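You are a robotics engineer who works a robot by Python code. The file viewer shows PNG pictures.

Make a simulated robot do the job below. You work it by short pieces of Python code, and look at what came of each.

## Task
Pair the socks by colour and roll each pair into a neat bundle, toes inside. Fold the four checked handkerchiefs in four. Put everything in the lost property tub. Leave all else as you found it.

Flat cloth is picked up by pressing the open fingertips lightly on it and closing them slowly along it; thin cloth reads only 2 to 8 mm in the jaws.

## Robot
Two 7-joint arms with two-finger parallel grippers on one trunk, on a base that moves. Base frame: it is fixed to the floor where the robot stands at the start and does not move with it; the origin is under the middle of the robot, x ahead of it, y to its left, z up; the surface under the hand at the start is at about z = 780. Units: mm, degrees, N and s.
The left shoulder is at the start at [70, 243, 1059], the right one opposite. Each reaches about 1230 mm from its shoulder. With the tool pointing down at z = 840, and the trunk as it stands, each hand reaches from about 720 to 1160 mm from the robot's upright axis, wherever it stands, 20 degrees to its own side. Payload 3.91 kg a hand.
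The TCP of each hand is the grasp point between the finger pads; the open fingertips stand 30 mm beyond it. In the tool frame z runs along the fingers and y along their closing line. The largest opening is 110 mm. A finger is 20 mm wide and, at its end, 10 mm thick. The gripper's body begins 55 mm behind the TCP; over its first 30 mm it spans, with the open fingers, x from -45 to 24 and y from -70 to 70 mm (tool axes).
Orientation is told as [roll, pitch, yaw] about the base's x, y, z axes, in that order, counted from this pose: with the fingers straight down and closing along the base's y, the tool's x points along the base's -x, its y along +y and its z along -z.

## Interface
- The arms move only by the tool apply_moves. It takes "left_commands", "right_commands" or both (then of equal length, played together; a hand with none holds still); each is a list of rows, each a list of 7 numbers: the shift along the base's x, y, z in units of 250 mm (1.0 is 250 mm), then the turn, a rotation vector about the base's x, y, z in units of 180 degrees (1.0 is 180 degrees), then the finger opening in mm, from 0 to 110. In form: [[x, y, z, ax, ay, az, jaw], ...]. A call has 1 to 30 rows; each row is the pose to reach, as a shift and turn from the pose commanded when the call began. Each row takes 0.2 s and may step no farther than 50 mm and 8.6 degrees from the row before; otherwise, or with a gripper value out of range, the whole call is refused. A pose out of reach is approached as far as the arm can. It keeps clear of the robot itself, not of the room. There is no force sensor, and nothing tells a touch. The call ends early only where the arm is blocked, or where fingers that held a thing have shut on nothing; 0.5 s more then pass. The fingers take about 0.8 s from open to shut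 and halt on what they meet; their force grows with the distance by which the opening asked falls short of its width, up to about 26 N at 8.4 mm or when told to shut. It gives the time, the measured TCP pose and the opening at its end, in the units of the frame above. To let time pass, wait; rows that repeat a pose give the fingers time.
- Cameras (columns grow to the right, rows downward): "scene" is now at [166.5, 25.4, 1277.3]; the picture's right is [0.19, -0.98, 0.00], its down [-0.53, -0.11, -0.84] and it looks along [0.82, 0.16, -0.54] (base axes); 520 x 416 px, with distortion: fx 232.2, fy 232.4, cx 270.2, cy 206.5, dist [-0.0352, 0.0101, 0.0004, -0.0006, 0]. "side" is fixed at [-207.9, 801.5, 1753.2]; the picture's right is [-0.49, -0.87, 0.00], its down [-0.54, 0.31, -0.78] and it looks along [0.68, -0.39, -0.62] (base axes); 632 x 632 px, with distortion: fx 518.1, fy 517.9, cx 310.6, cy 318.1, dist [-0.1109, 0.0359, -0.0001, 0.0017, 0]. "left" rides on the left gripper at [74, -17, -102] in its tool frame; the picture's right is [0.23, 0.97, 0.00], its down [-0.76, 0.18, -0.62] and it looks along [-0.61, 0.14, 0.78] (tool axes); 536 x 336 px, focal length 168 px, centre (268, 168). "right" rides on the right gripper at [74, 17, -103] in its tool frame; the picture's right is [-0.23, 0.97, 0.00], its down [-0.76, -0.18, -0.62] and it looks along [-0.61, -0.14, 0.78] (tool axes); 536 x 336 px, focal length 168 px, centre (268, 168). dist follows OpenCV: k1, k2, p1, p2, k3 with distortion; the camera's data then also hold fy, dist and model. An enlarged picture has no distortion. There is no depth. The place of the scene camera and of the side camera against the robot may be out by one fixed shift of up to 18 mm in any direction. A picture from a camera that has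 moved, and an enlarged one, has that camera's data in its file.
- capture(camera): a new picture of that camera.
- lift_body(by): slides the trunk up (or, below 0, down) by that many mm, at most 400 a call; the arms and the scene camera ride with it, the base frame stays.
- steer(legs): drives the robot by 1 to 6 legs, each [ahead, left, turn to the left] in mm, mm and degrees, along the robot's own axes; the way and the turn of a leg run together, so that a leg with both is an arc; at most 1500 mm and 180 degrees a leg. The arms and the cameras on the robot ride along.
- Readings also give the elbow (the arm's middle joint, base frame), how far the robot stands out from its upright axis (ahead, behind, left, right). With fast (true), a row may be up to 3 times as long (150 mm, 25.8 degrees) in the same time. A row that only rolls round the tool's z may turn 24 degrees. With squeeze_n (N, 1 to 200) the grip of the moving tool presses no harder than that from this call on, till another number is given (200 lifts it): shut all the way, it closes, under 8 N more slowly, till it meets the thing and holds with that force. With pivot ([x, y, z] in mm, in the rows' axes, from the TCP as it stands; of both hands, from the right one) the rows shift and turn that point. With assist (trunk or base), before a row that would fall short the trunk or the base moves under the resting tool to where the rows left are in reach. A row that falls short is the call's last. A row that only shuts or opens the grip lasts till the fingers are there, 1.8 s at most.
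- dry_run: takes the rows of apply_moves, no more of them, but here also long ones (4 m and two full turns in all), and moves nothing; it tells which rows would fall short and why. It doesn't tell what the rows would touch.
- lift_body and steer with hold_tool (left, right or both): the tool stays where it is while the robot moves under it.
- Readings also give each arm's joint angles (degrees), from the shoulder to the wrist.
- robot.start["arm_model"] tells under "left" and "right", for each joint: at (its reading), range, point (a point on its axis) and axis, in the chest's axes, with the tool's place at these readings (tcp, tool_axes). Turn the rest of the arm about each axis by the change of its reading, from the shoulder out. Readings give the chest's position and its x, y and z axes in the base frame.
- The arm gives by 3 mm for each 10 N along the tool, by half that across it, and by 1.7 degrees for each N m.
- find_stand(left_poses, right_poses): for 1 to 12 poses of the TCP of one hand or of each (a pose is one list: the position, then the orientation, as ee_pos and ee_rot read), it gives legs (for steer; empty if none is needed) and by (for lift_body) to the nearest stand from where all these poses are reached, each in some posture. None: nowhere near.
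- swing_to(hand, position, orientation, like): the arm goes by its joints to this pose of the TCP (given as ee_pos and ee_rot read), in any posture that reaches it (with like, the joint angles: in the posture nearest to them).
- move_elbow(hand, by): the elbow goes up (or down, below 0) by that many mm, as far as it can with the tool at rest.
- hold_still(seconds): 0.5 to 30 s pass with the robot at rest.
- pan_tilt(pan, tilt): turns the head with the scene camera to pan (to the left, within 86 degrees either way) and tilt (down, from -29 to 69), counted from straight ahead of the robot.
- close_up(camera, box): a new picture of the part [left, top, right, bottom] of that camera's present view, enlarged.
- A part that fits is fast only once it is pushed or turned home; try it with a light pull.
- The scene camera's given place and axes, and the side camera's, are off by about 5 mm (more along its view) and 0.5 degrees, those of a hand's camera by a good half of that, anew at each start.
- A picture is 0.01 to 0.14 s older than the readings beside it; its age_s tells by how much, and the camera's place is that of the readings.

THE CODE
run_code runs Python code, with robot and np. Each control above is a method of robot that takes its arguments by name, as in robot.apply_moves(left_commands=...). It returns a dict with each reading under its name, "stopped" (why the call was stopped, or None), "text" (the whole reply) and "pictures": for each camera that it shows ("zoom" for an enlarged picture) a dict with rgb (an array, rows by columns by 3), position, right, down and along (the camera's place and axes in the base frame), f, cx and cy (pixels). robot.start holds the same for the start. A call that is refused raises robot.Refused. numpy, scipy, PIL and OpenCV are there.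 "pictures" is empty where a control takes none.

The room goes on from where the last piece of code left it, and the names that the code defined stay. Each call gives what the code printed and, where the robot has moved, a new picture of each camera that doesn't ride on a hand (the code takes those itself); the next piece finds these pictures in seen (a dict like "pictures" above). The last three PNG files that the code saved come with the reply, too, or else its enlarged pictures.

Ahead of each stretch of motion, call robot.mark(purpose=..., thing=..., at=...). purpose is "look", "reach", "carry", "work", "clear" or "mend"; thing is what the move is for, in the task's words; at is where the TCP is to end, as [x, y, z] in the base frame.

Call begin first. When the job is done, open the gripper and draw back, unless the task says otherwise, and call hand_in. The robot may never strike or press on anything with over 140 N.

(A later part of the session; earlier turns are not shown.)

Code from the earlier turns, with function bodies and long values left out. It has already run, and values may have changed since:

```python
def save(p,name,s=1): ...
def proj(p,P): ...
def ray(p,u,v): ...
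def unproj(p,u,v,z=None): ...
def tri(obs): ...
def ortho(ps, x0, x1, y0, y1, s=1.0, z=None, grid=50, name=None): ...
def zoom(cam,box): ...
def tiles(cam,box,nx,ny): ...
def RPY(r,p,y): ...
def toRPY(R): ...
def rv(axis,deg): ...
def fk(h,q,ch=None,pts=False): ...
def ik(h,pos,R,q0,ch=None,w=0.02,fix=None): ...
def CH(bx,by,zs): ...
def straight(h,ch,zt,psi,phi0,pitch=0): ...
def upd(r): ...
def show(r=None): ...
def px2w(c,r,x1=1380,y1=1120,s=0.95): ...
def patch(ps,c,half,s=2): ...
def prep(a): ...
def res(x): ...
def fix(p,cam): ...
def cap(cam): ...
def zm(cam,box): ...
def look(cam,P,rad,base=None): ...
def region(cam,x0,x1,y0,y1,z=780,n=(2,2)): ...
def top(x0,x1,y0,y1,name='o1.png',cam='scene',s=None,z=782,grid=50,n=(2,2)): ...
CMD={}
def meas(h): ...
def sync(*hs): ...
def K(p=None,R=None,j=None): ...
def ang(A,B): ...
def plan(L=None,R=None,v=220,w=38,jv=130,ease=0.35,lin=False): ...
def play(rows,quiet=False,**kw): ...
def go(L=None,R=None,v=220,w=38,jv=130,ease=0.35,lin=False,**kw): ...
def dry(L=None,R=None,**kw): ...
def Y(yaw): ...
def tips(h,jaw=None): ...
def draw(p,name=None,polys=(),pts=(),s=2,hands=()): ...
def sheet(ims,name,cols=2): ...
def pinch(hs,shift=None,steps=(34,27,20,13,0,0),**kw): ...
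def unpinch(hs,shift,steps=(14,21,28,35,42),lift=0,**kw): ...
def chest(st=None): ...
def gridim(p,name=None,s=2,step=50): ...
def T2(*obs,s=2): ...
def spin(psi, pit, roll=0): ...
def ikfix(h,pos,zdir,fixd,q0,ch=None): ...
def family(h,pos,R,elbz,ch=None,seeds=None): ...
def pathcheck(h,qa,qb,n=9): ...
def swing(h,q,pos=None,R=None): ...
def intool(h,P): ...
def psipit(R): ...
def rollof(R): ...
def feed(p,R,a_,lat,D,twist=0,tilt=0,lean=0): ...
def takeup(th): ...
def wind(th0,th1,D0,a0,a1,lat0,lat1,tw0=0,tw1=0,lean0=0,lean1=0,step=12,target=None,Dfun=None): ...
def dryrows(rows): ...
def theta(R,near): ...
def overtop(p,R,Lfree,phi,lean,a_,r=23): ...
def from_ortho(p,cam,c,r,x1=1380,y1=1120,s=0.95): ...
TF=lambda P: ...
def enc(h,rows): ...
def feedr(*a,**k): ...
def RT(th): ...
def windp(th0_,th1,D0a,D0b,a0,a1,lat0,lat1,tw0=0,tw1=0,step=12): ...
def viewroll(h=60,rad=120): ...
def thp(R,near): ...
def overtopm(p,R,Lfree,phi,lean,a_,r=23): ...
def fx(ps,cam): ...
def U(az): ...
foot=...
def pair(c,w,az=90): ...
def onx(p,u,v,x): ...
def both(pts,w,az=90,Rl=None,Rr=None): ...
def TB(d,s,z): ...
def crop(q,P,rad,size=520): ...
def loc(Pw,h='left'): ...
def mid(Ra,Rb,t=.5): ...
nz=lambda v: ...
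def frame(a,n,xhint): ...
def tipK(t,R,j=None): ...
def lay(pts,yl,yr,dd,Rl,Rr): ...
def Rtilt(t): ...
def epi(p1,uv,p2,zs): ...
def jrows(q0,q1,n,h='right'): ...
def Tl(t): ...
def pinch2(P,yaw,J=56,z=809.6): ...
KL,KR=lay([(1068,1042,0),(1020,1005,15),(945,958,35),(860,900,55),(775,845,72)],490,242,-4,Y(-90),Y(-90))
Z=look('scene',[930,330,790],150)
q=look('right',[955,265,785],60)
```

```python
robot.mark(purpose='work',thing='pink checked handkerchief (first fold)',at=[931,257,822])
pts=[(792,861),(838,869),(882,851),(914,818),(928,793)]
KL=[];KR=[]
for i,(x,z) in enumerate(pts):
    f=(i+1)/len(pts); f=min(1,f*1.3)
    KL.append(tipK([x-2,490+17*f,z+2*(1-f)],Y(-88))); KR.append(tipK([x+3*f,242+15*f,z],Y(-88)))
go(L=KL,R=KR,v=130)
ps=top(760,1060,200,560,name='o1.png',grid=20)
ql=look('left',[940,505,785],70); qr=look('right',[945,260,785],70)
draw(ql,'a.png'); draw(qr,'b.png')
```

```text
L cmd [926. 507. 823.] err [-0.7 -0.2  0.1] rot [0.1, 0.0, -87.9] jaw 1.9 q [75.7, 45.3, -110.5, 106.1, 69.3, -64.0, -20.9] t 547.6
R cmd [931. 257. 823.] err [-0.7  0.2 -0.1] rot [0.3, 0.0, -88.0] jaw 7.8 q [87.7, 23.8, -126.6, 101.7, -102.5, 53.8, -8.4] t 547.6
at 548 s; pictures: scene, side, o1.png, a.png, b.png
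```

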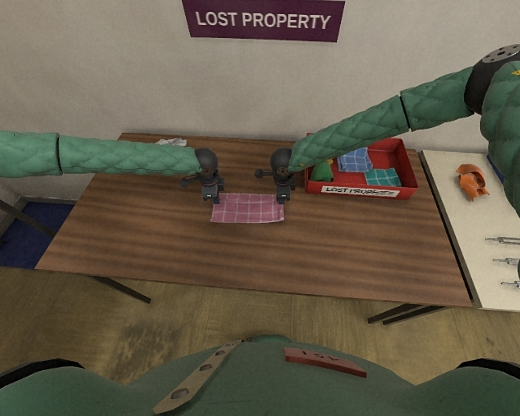

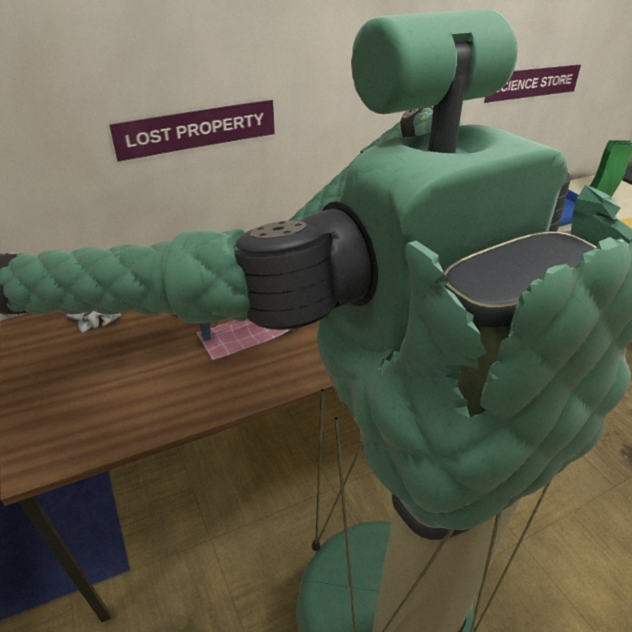

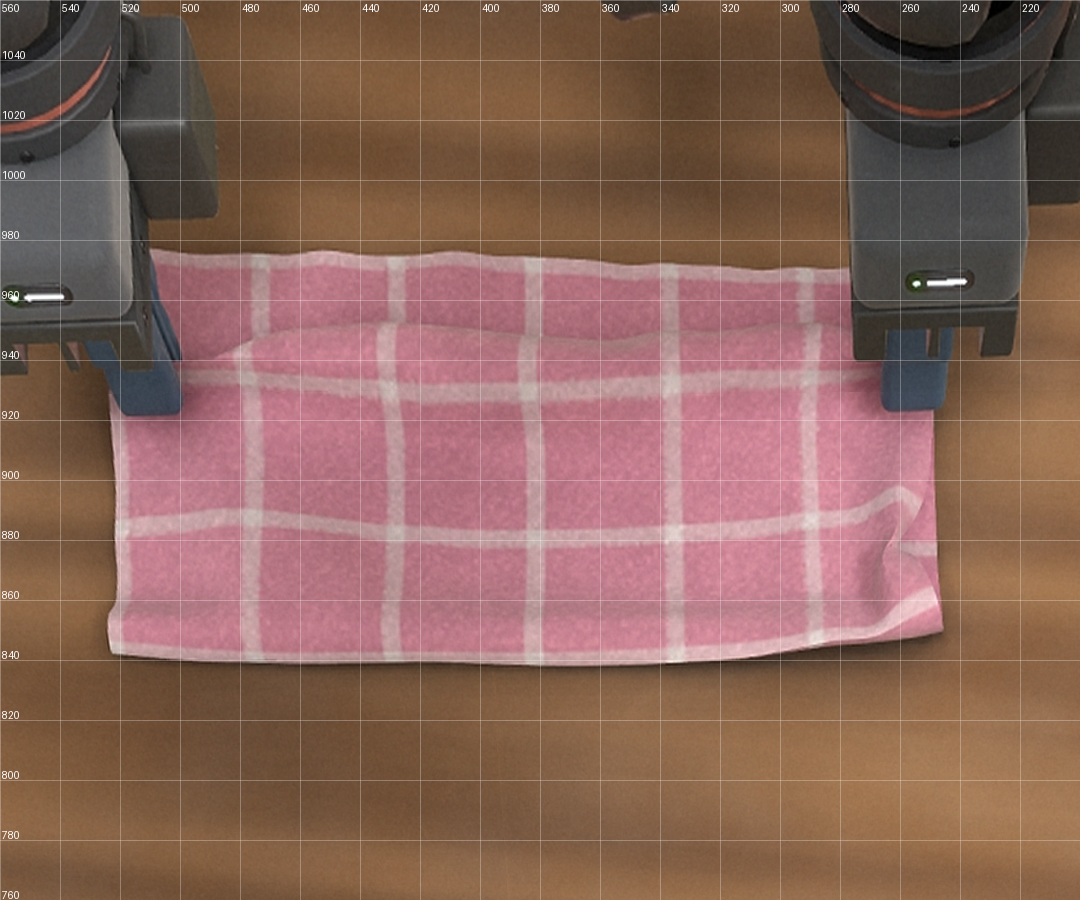

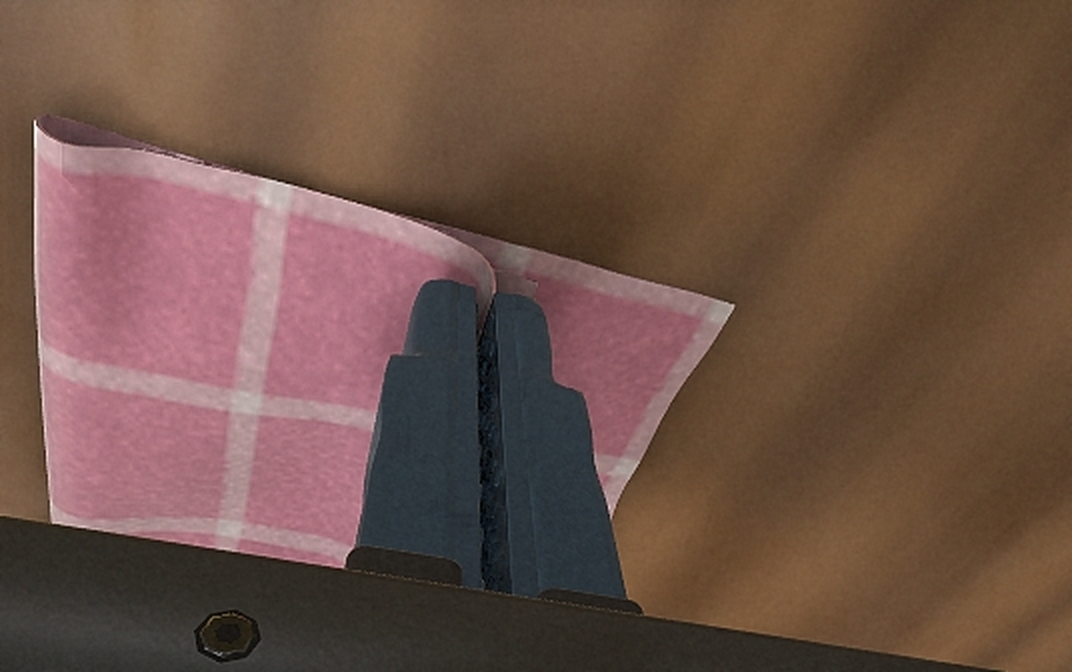

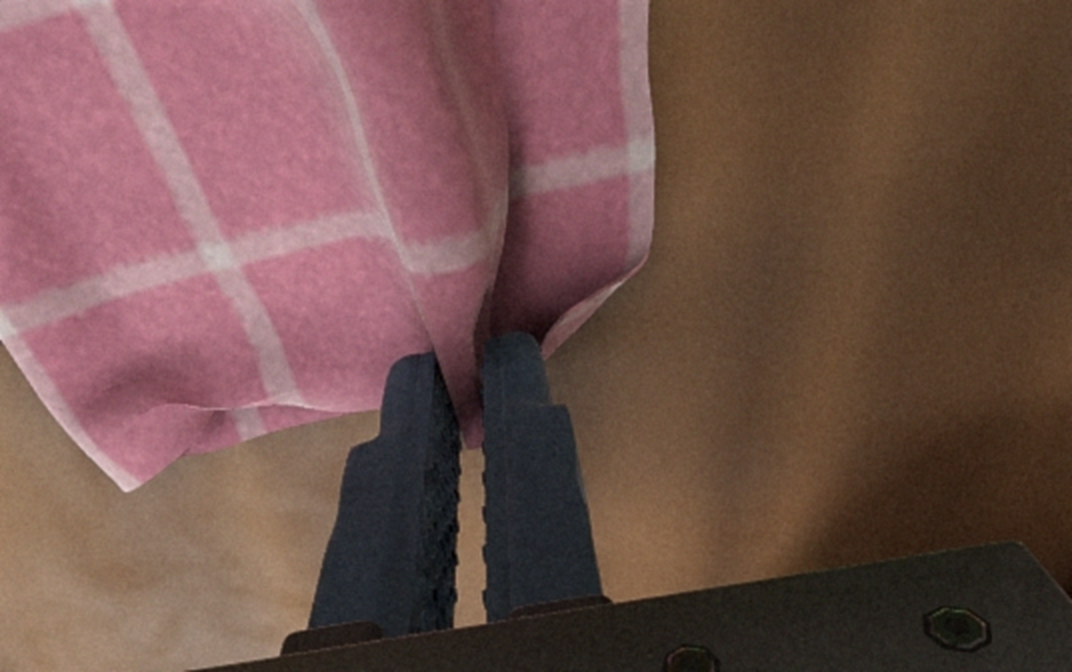

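```python
go(L=[K([931,508,817]),K([933,508,811])],R=[K([929,256,816.5]),K([925,255.5,811])],v=40)
rows={'left':[],'right':[]}
for h,J,j0 in (('left',37,4),('right',47,8)):
    p,R,j=CMD[h]
    for x in np.linspace(13,J,6): rows[h].append([p+U(2)*(x-j0)/2,R,float(x)])
play(rows)
robot.mark(purpose='clear',thing='pink checked handkerchief',at=[950,256,850])
go(L=[K(CMD['left'][0]+[1,0,10]),K(CMD['left'][0]+[2,8,40])],R=[K(CMD['right'][0]+[1,0,10]),K(CMD['right'][0]+[2,0,40])],v=[60,120])
ps=top(760,1060,200,560,name='o1.png',grid=20)
ql=look('left',[940,505,785],70); qr=look('right',[945,260,785],70)
draw(ql,'a.png'); draw(qr,'b.png')
```

```text
L cmd [933. 508. 811.] err [-1.1 -0.2  1.7] rot [0.1, -0.1, -88.0] jaw 1.9 q [74.9, 44.7, -110.3, 104.4, 69.4, -63.3, -22.0] t 549.0
R cmd [925.  255.5 811. ] err [ 0.8 -0.1  1.3] rot [0.3, 0.0, -88.0] jaw 7.8 q [86.9, 23.8, -126.9, 101.5, -103.4, 53.4, -8.0] t 549.0
L cmd [949.5 508.6 811. ] err [-1.3 -0.3  1.6] rot [0.0, 0.0, -88.2] jaw 37.7 q [75.0, 43.9, -109.8, 102.3, 70.7, -63.5, -23.8] t 550.7
R cmd [944.5 256.2 811. ] err [0.1 0.1 1.4] rot [0.1, -0.1, -88.0] jaw 46.6 q [86.7, 23.4, -126.2, 99.0, -101.4, 53.6, -10.8] t 550.7
L cmd [951.5 516.6 851. ] err [-0.2 -0.7  0. ] rot [0.2, 0.1, -88.1] jaw 37.4 q [77.3, 45.8, -108.8, 104.8, 72.2, -65.6, -24.2] t 552.1
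R cmd [946.5 256.2 851. ] err [ 0.2  0.  -0.5] rot [0.2, -0.1, -88.0] jaw 47.0 q [89.5, 24.3, -125.6, 101.5, -99.6, 55.0, -10.8] t 552.1
at 552 s; pictures: scene, side, o1.png, a.png, b.png
```

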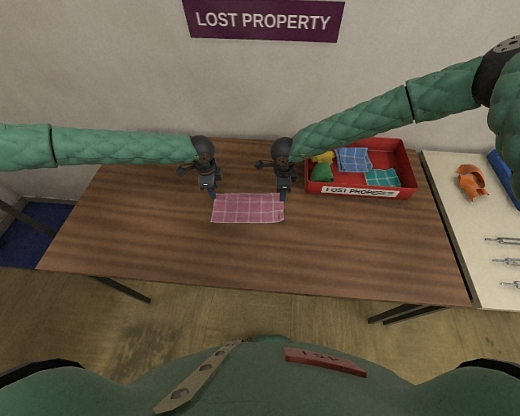

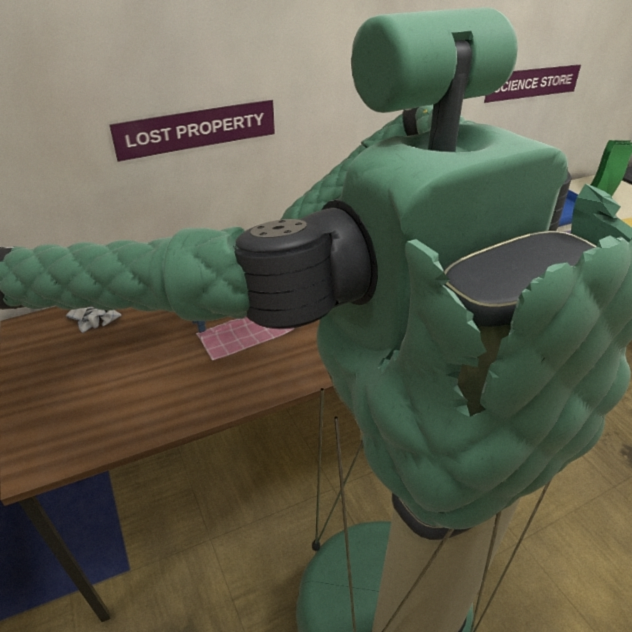

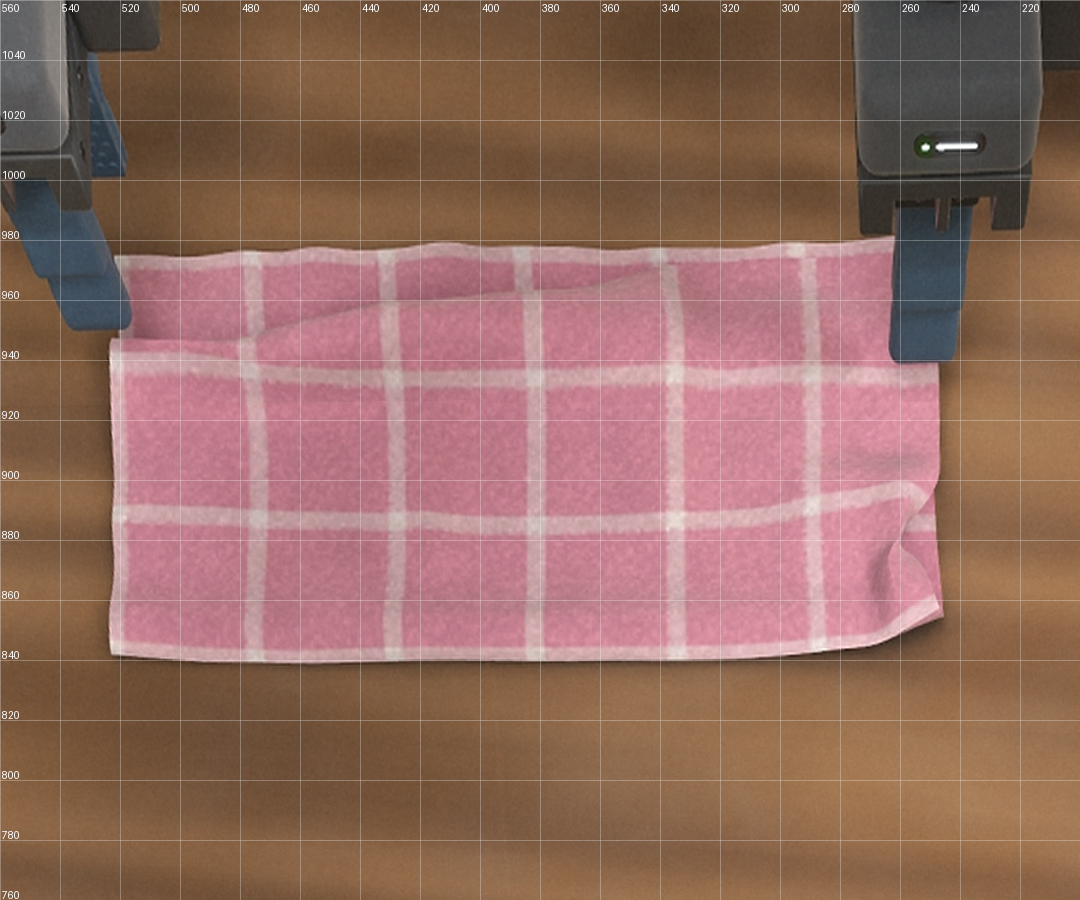

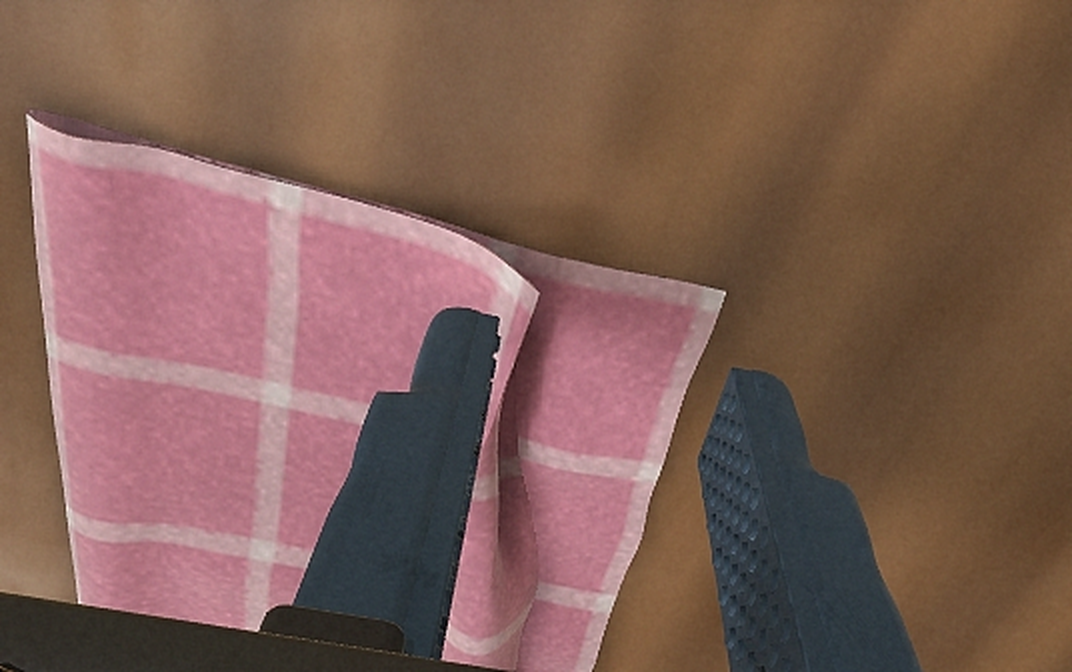

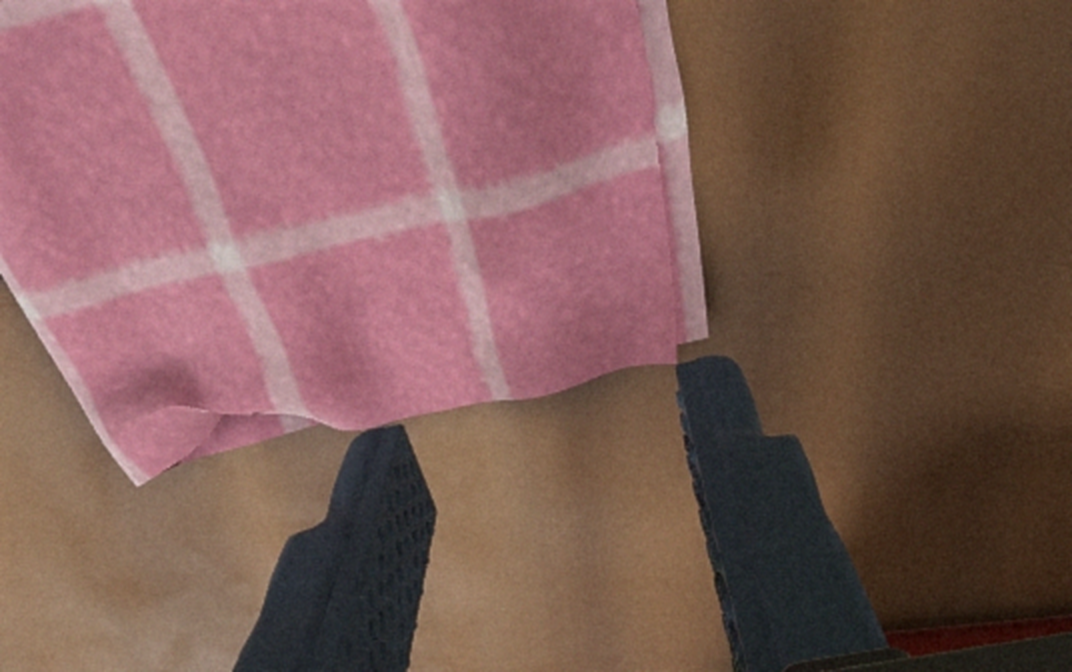

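```python
Zs=look('side',[930,505,785],50); Z=look('scene',[930,480,785],50)
sheet([draw(crop(Zs,[925,500,785],70,700),s=1),draw(crop(Z,[925,490,785],70,700),s=1)],'a.png')
ql=look('left',[935,500,785],35); draw(ql,'b.png')
ql2=look('left',[950,420,785],60); draw(ql2,'c.png')
```

```text
at 552 s; pictures: a.png, b.png, c.png
```

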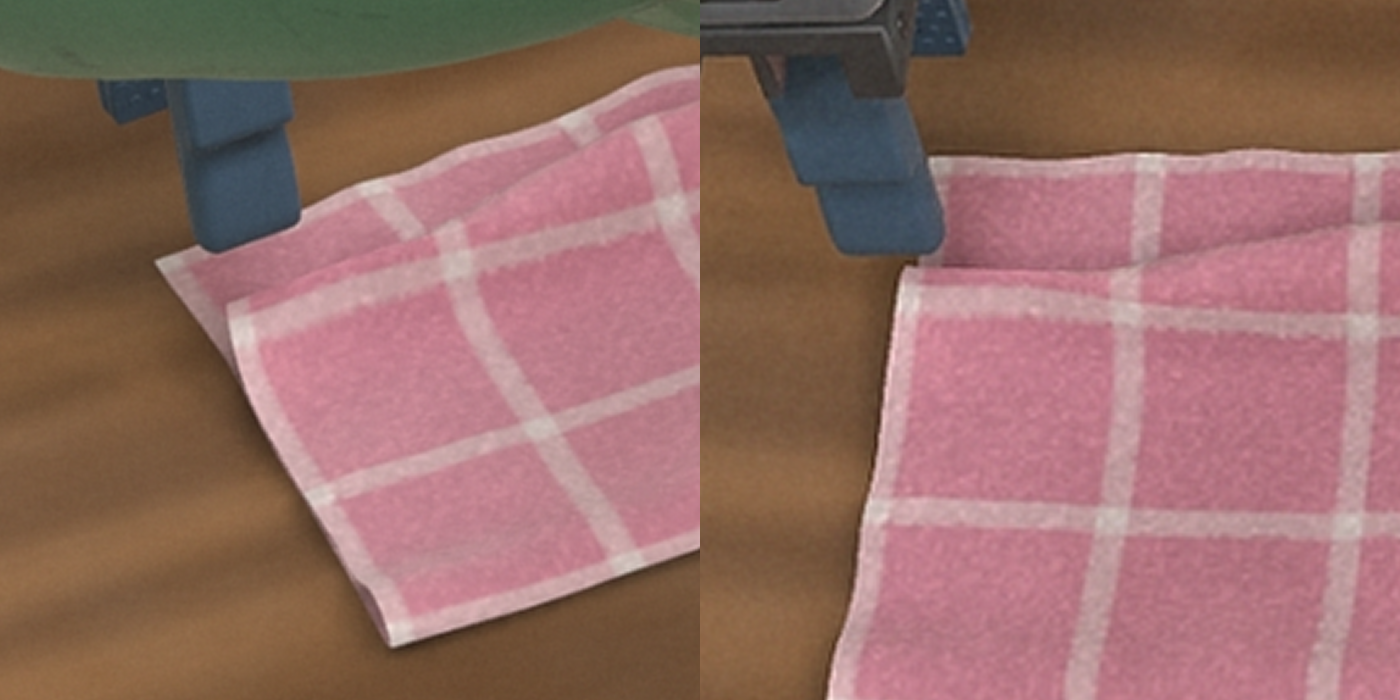

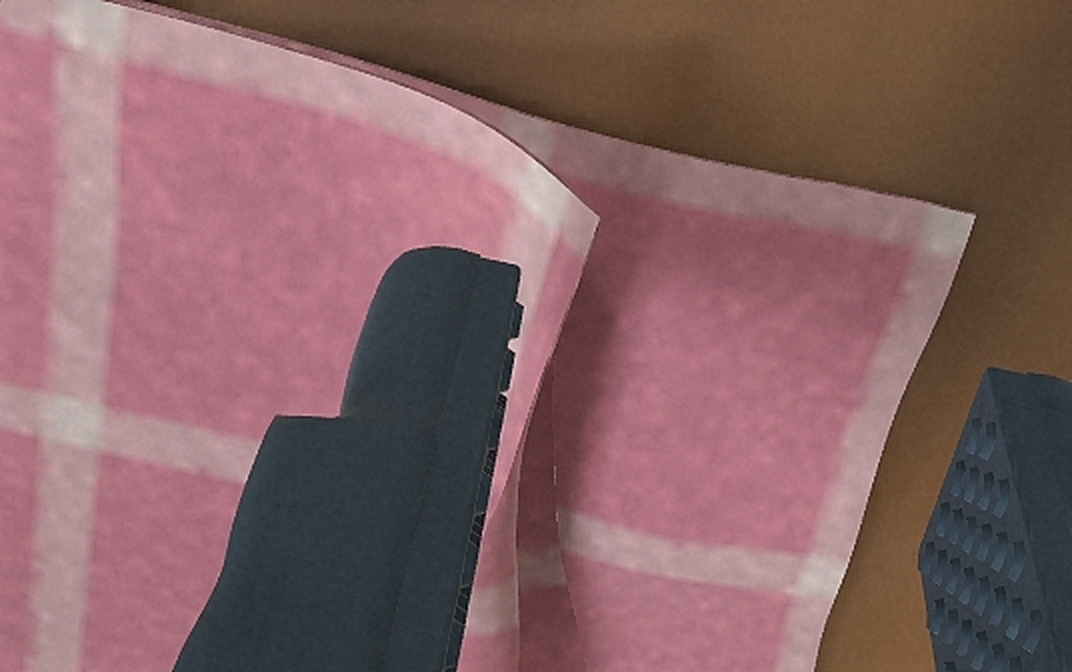

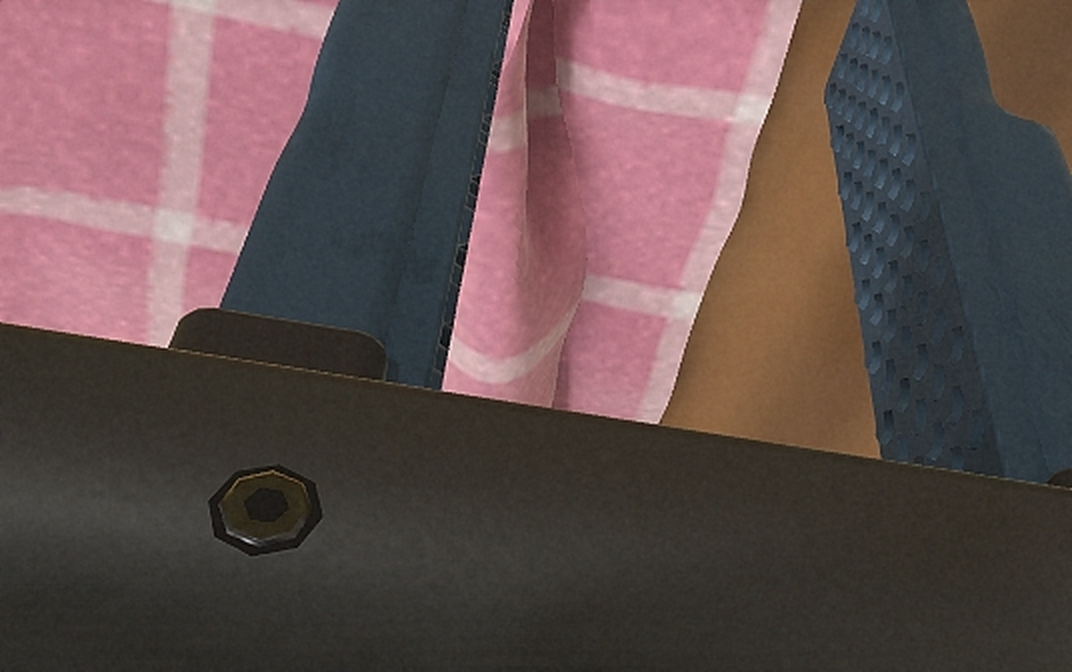

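```python
for uv in [(553,380),(555,470),(565,560),(585,660)]: print('hem',unproj(ql,uv[0]/2,uv[1]/2,785))
print('hem2',[unproj(ql2,u/2,v/2,785) for u,v in [(585,250),(570,320),(555,400)]])
cs=crop(Zs,[925,500,785],70,700); cz=crop(Z,[925,490,785],70,700)
print(T2((ql,598,217),(cz,2*203,2*266)))
print('bottom corner',unproj(ql,974/2,213/2,783))
```

```text
hem [937.  495.6 785. ]
hem [939.5 484.7 785. ]
hem [943.1 473.2 785. ]
hem [948.4 459.7 785. ]
hem2 [array([953.4, 443.5, 785. ]), array([954.4, 426.9, 785. ]), array([956. , 405.9, 785. ])]
(array([937.4, 519.3, 795.6]), array([0.3, 0.3]))
bottom corner [974.4 524.2 783. ]
at 552 s; pictures: none, as the robot has not moved
```

```python
robot.mark(purpose='mend',thing='pink checked handkerchief (smooth out the left hem)',at=[924,492,811])
xi=889; yy=492
kf=lambda j,z:K([xi+j/2,yy,z],Y(-90),j)
go(L=[K([925,497,840],Y(-89),58),kf(64,817)],v=[110,70])
go(L=[kf(33,816.5),kf(32,810.3)],v=[30,20],jv=45)
ql=look('left',[935,500,785],50); draw(ql,'b.png')
go(L=[kf(70,810.3)],v=30,jv=36)
go(L=[K(CMD['left'][0]+[0,0,10]),K(CMD['left'][0]+[8,14,45])],v=[60,120])
ps=top(760,1060,200,560,name='o1.png',grid=20)
ql=look('left',[940,490,785],70); draw(ql,'a.png')
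```

```text
L cmd [921. 492. 817.] err [-0.8 -0.4 -0.1] rot [-0.1, -0.2, -90.3] jaw 64.8 q [75.0, 44.1, -110.5, 106.0, 68.8, -63.9, -21.9] t 553.8
L cmd [905.  492.  810.3] err [-0.5 -0.3  1.4] rot [0.3, 0.0, -90.2] jaw 31.8 q [74.3, 44.6, -110.8, 107.7, 66.7, -63.9, -20.0] t 555.8
L cmd [924.  492.  810.3] err [-0.6 -0.1  1.3] rot [0.1, -0.3, -90.1] jaw 71.0 q [74.8, 43.7, -110.7, 105.2, 68.7, -63.2, -22.0] t 558.2
L cmd [932.  506.  855.3] err [-1.2 -0.8  0.3] rot [-0.1, 0.1, -90.2] jaw 71.0 q [77.4, 46.0, -109.2, 107.5, 71.3, -66.2, -23.7] t 559.6
at 560 s; pictures: scene, side, b.png, o1.png, a.png
```

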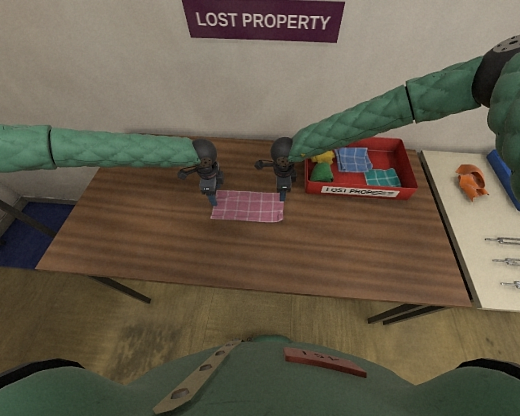

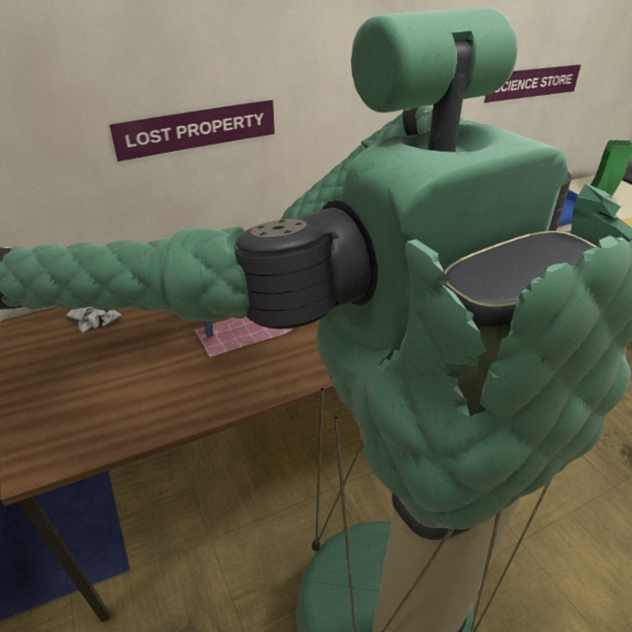

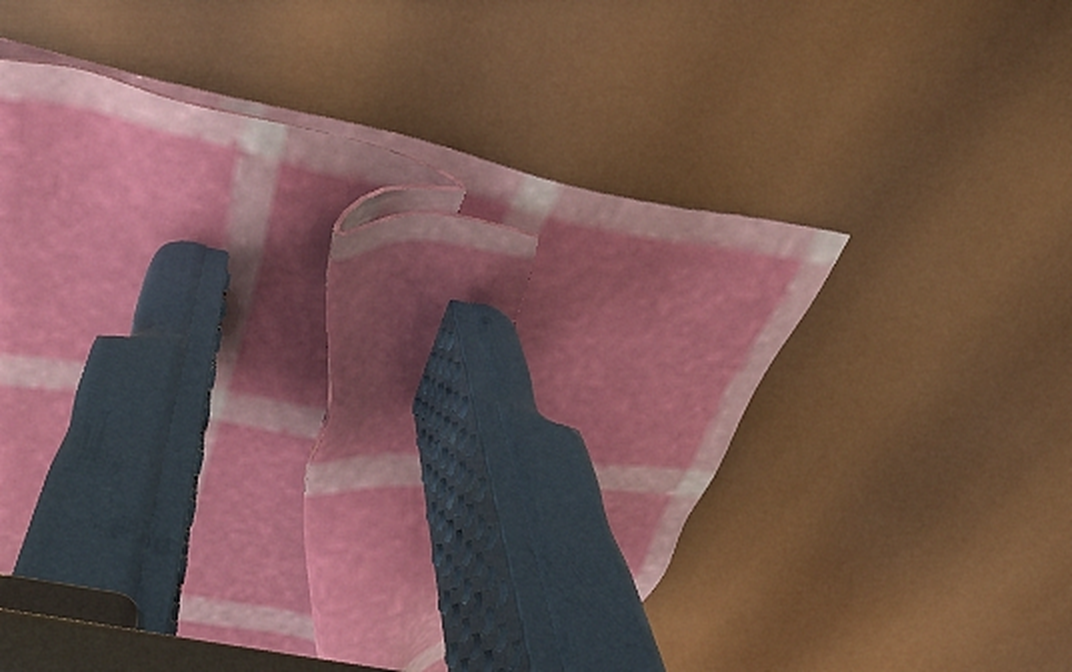

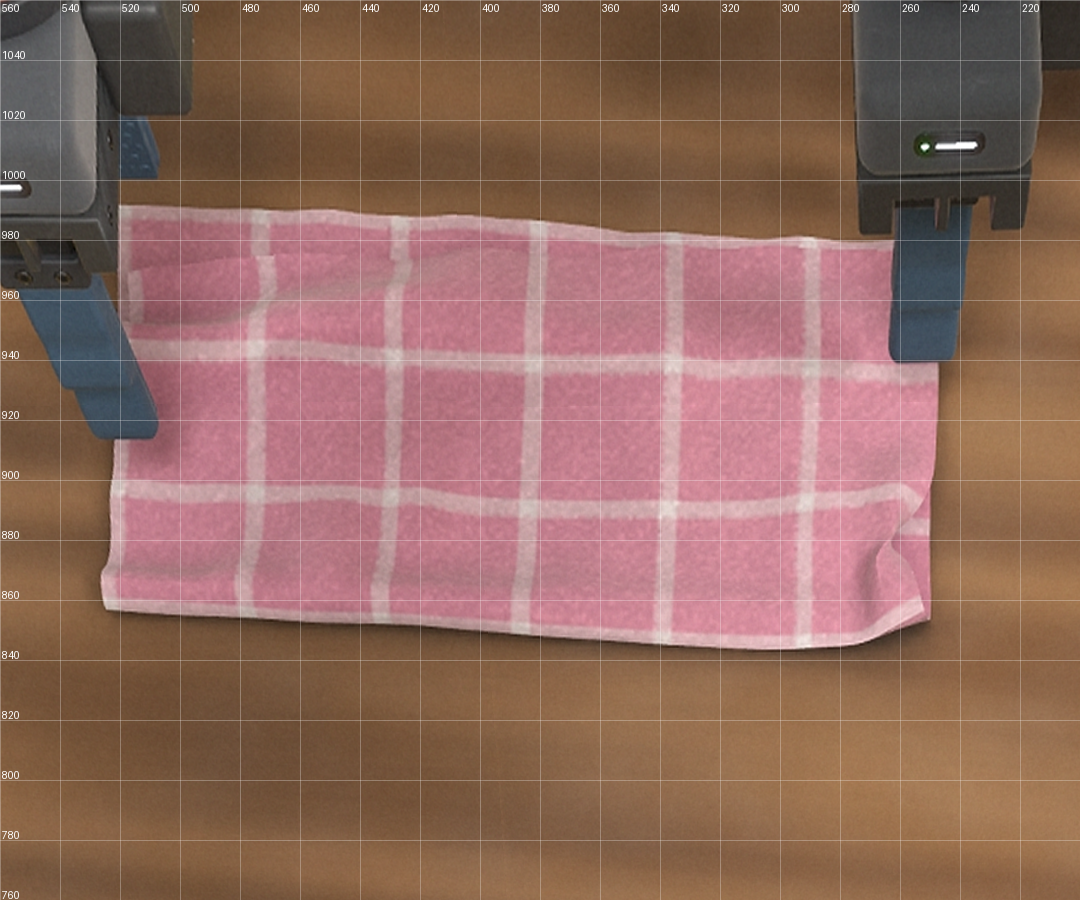

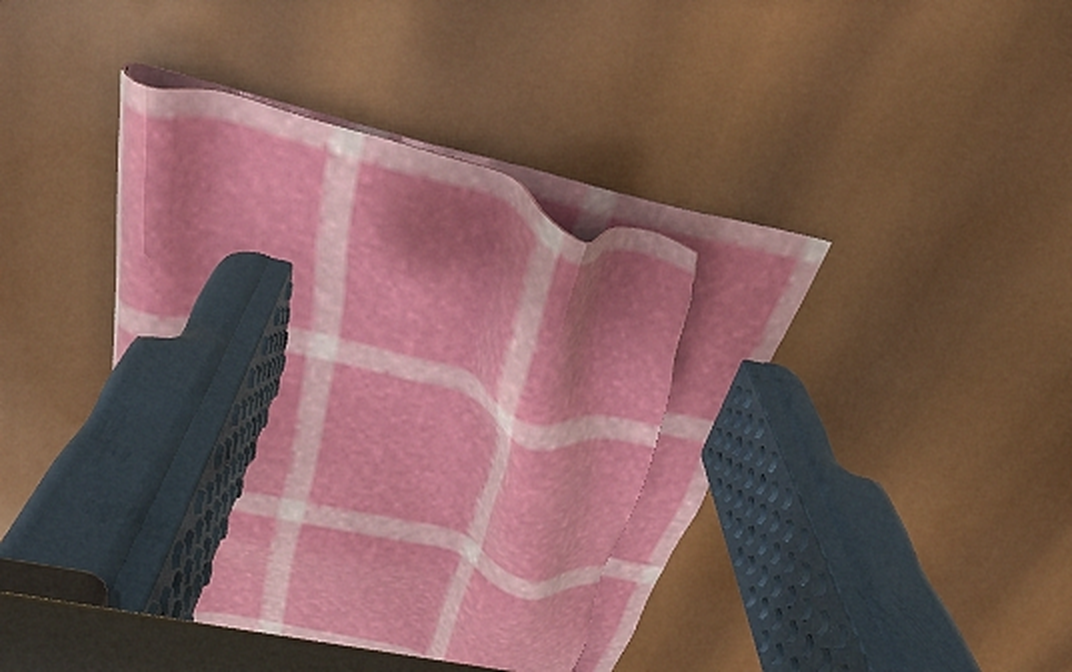

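```python
print(unproj(ql,696/2,253/2,786),unproj(ql,830/2,241/2,783),unproj(ql,660/2,430/2,786))
robot.mark(purpose='mend',thing='pink checked handkerchief (smooth out the left hem)',at=[945,500,811])
xi=908; yy=500
kf=lambda j,z:K([xi+j/2,yy,z],Y(-92),j)
go(L=[kf(50,828),kf(50,809.8)],v=[110,45])
go(L=[kf(74,809.8)],v=30,jv=30)
robot.mark(purpose='clear',thing='pink checked handkerchief',at=[950,530,870])
go(L=[K(CMD['left'][0]+[0,0,12]),K(CMD['left'][0]+[4,25,55])],v=[60,130])
ps=top(760,1060,200,560,name='o1.png',grid=20)
ql=look('left',[950,490,785],70); draw(ql,'a.png')
```

```text
[965.1 515.7 786. ] [990.8 522.9 783. ] [971.7 474.6 786. ]
L cmd [933.  500.  809.8] err [-0.8 -0.3  1.9] rot [0.1, -0.1, -92.0] jaw 50.0 q [74.9, 43.9, -110.5, 104.2, 69.4, -63.3, -25.2] t 560.9
L cmd [945.  500.  809.8] err [-0.8 -0.1  1.9] rot [0.0, -0.2, -92.0] jaw 74.0 q [74.9, 43.4, -110.0, 102.6, 70.4, -63.3, -26.7] t 562.9
L cmd [949.  525.  864.8] err [-0.5  0.3 -0.1] rot [-0.1, -0.4, -92.0] jaw 74.7 q [78.8, 47.2, -109.4, 106.0, 73.6, -65.6, -28.9] t 564.5
at 565 s; pictures: scene, side, o1.png, a.png
```

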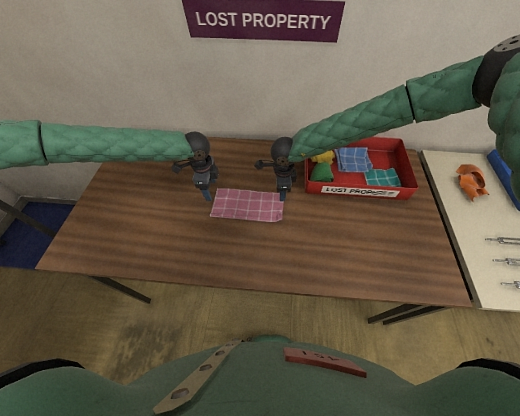

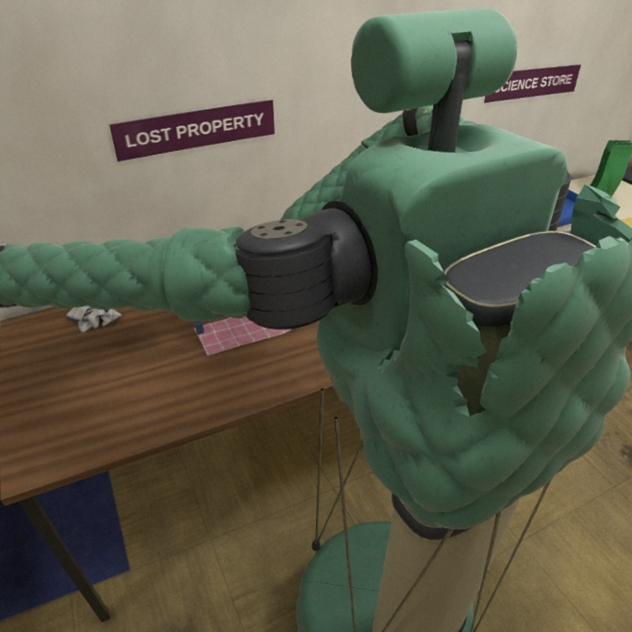

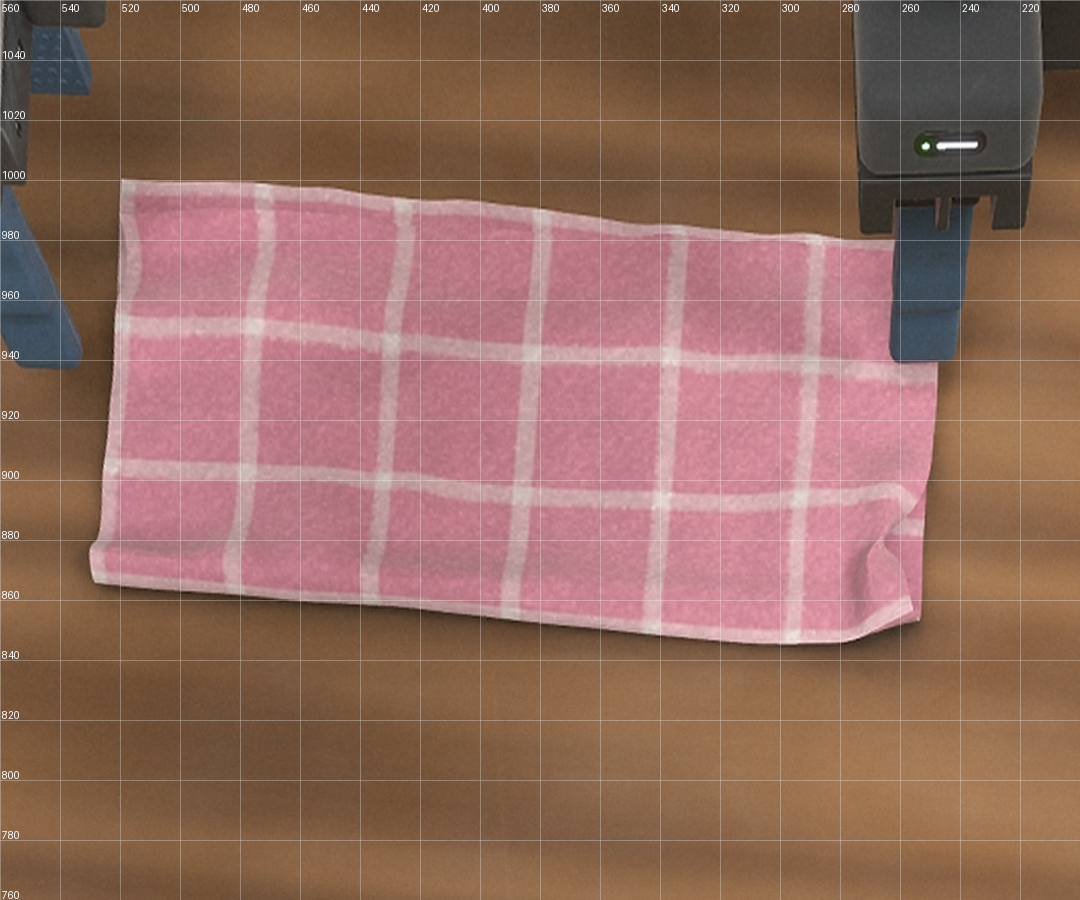

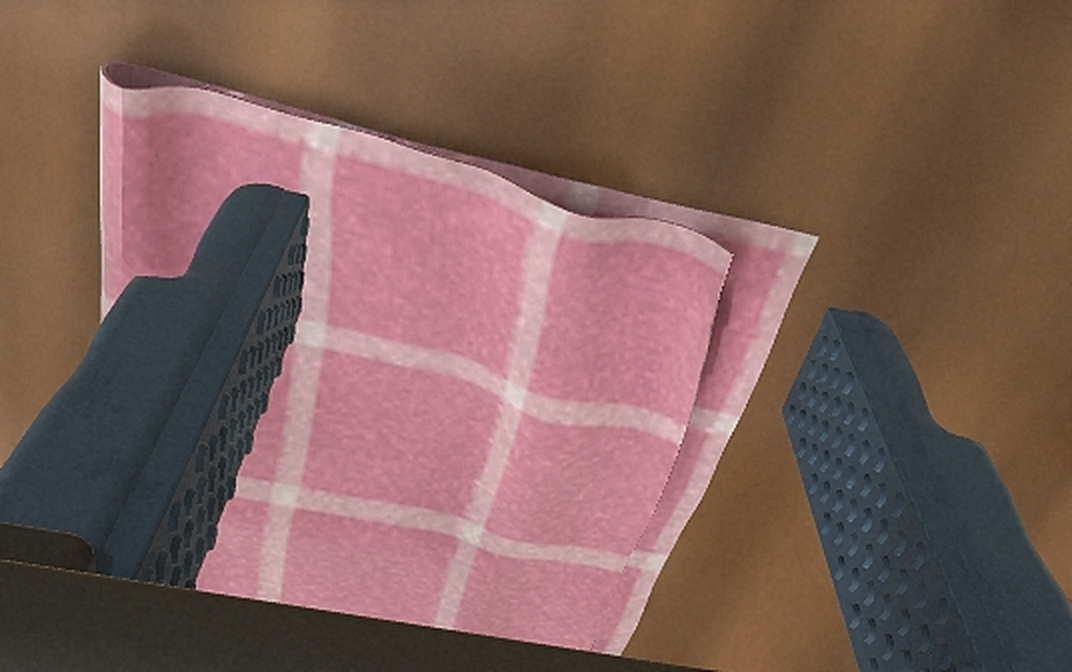

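```python
Zw=look('scene',[1230,780,790],90); Zws=look('side',[1230,780,790],90)
sheet([draw(crop(Zw,[1235,785,795],110,750),s=1),draw(crop(Zws,[1235,785,795],110,750),s=1)],'a.png')
ortho(Zw,1110,1350,660,920,s=3.5,grid=20,name='o1.png',z=784)
ortho(Zws,1110,1350,660,920,s=3.5,grid=20,name='o2.png',z=784)
```

```text
at 565 s; pictures: a.png, o1.png, o2.png
```

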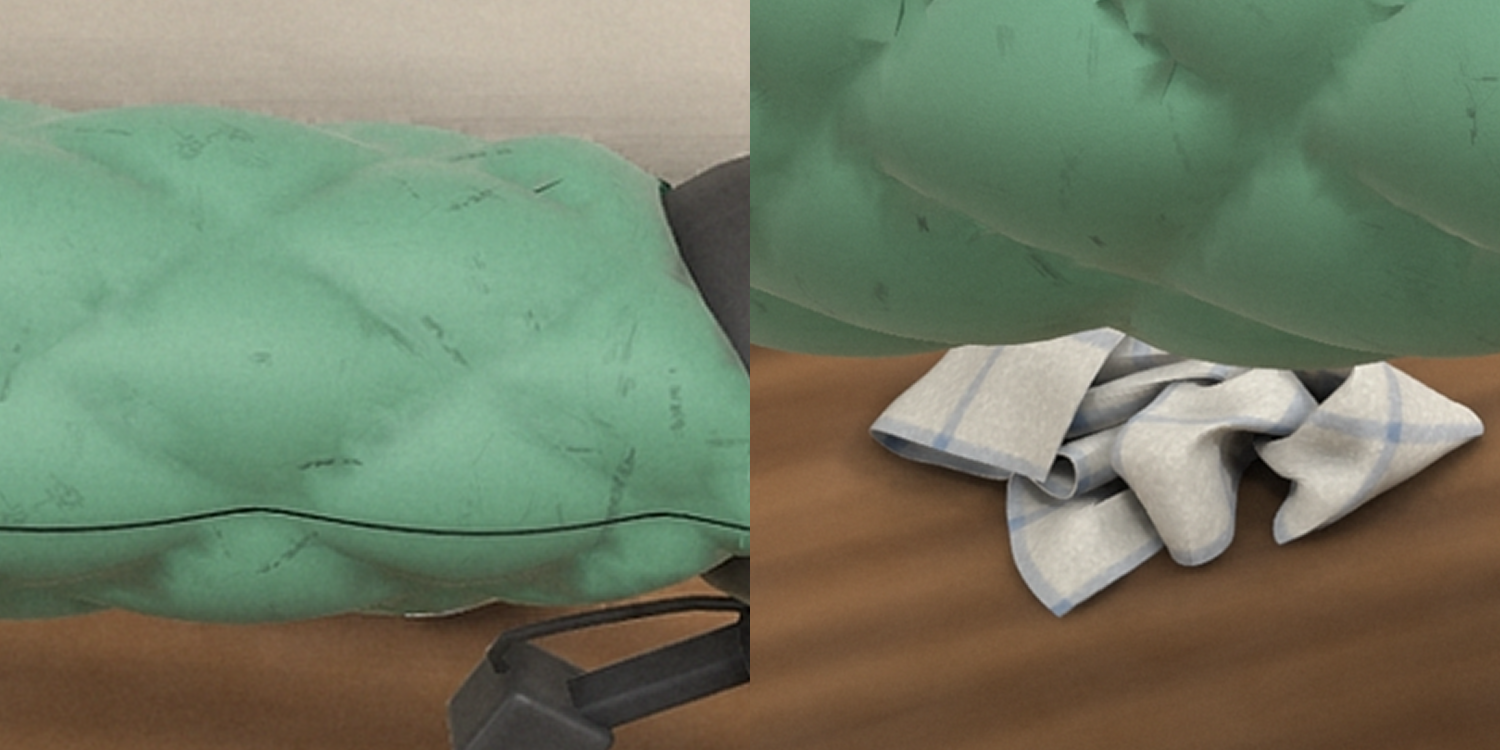

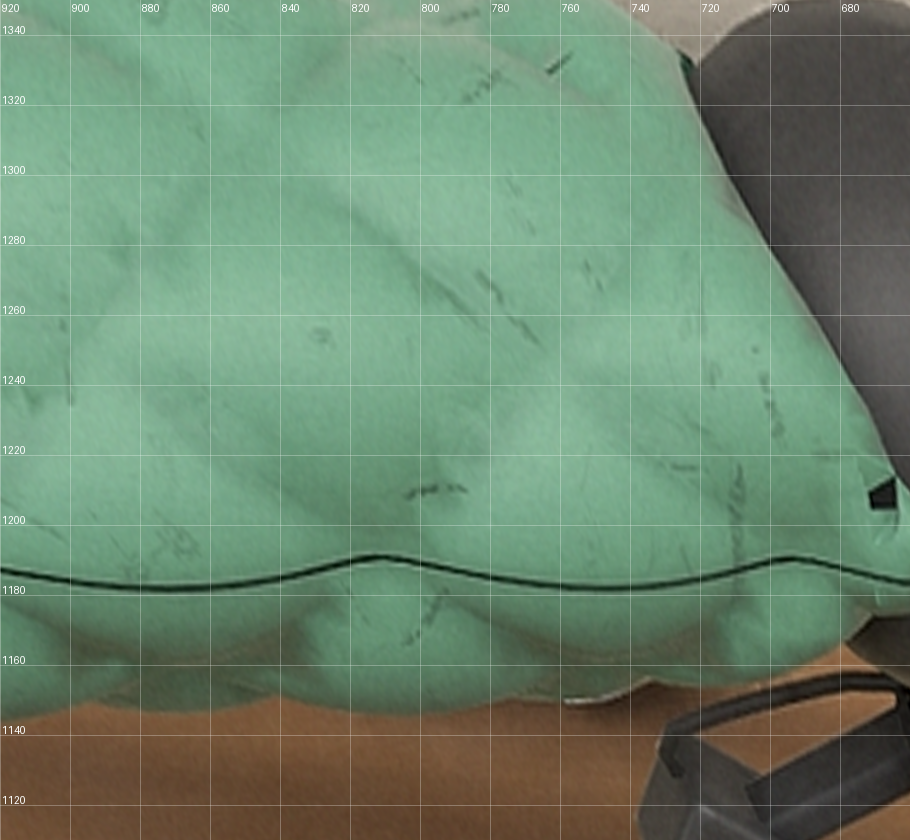

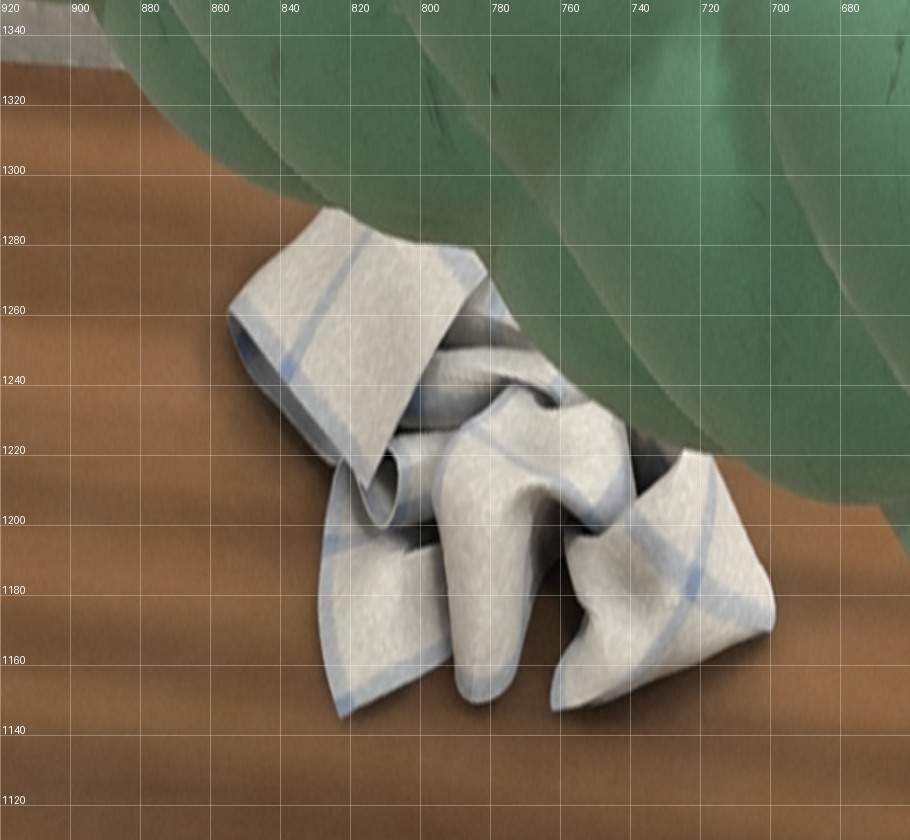

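```python
robot.mark(purpose='reach',thing='pink checked handkerchief (middle of the strip)',at=[921.5,386.5,809.6])
KL=[K([990,620,910],Y(-91),50),K([1100,770,925],Y(-88),33)]
KR=[K([938,310,856],Y(-52),52),K([921.5,386.5,838],Y(-4.5),56)]
dry(L=KL,R=KR,v=200)
go(L=KL,R=KR,v=200)
q=look('right',[921,386,783],110); draw(q,'a.png',polys=foot('right',783))
ql=look('left',[1210,790,790],120); draw(ql,'b.png')
```

```text
13 rows: every row is in reach
L cmd [1100.  770.  925.] err [-1.1 -0.3  0.1] rot [0.0, 0.0, -88.2] jaw 34.8 q [82.9, 53.8, -105.5, 81.9, 88.1, -68.0, -59.6] t 567.7
R cmd [921.5 386.5 838. ] err [-0.3  0.3  0. ] rot [0.1, -0.1, -4.5] jaw 57.0 q [89.2, 10.8, -126.5, 96.6, -96.8, 53.5, -86.4] t 567.7
at 568 s; pictures: scene, side, a.png, b.png
```

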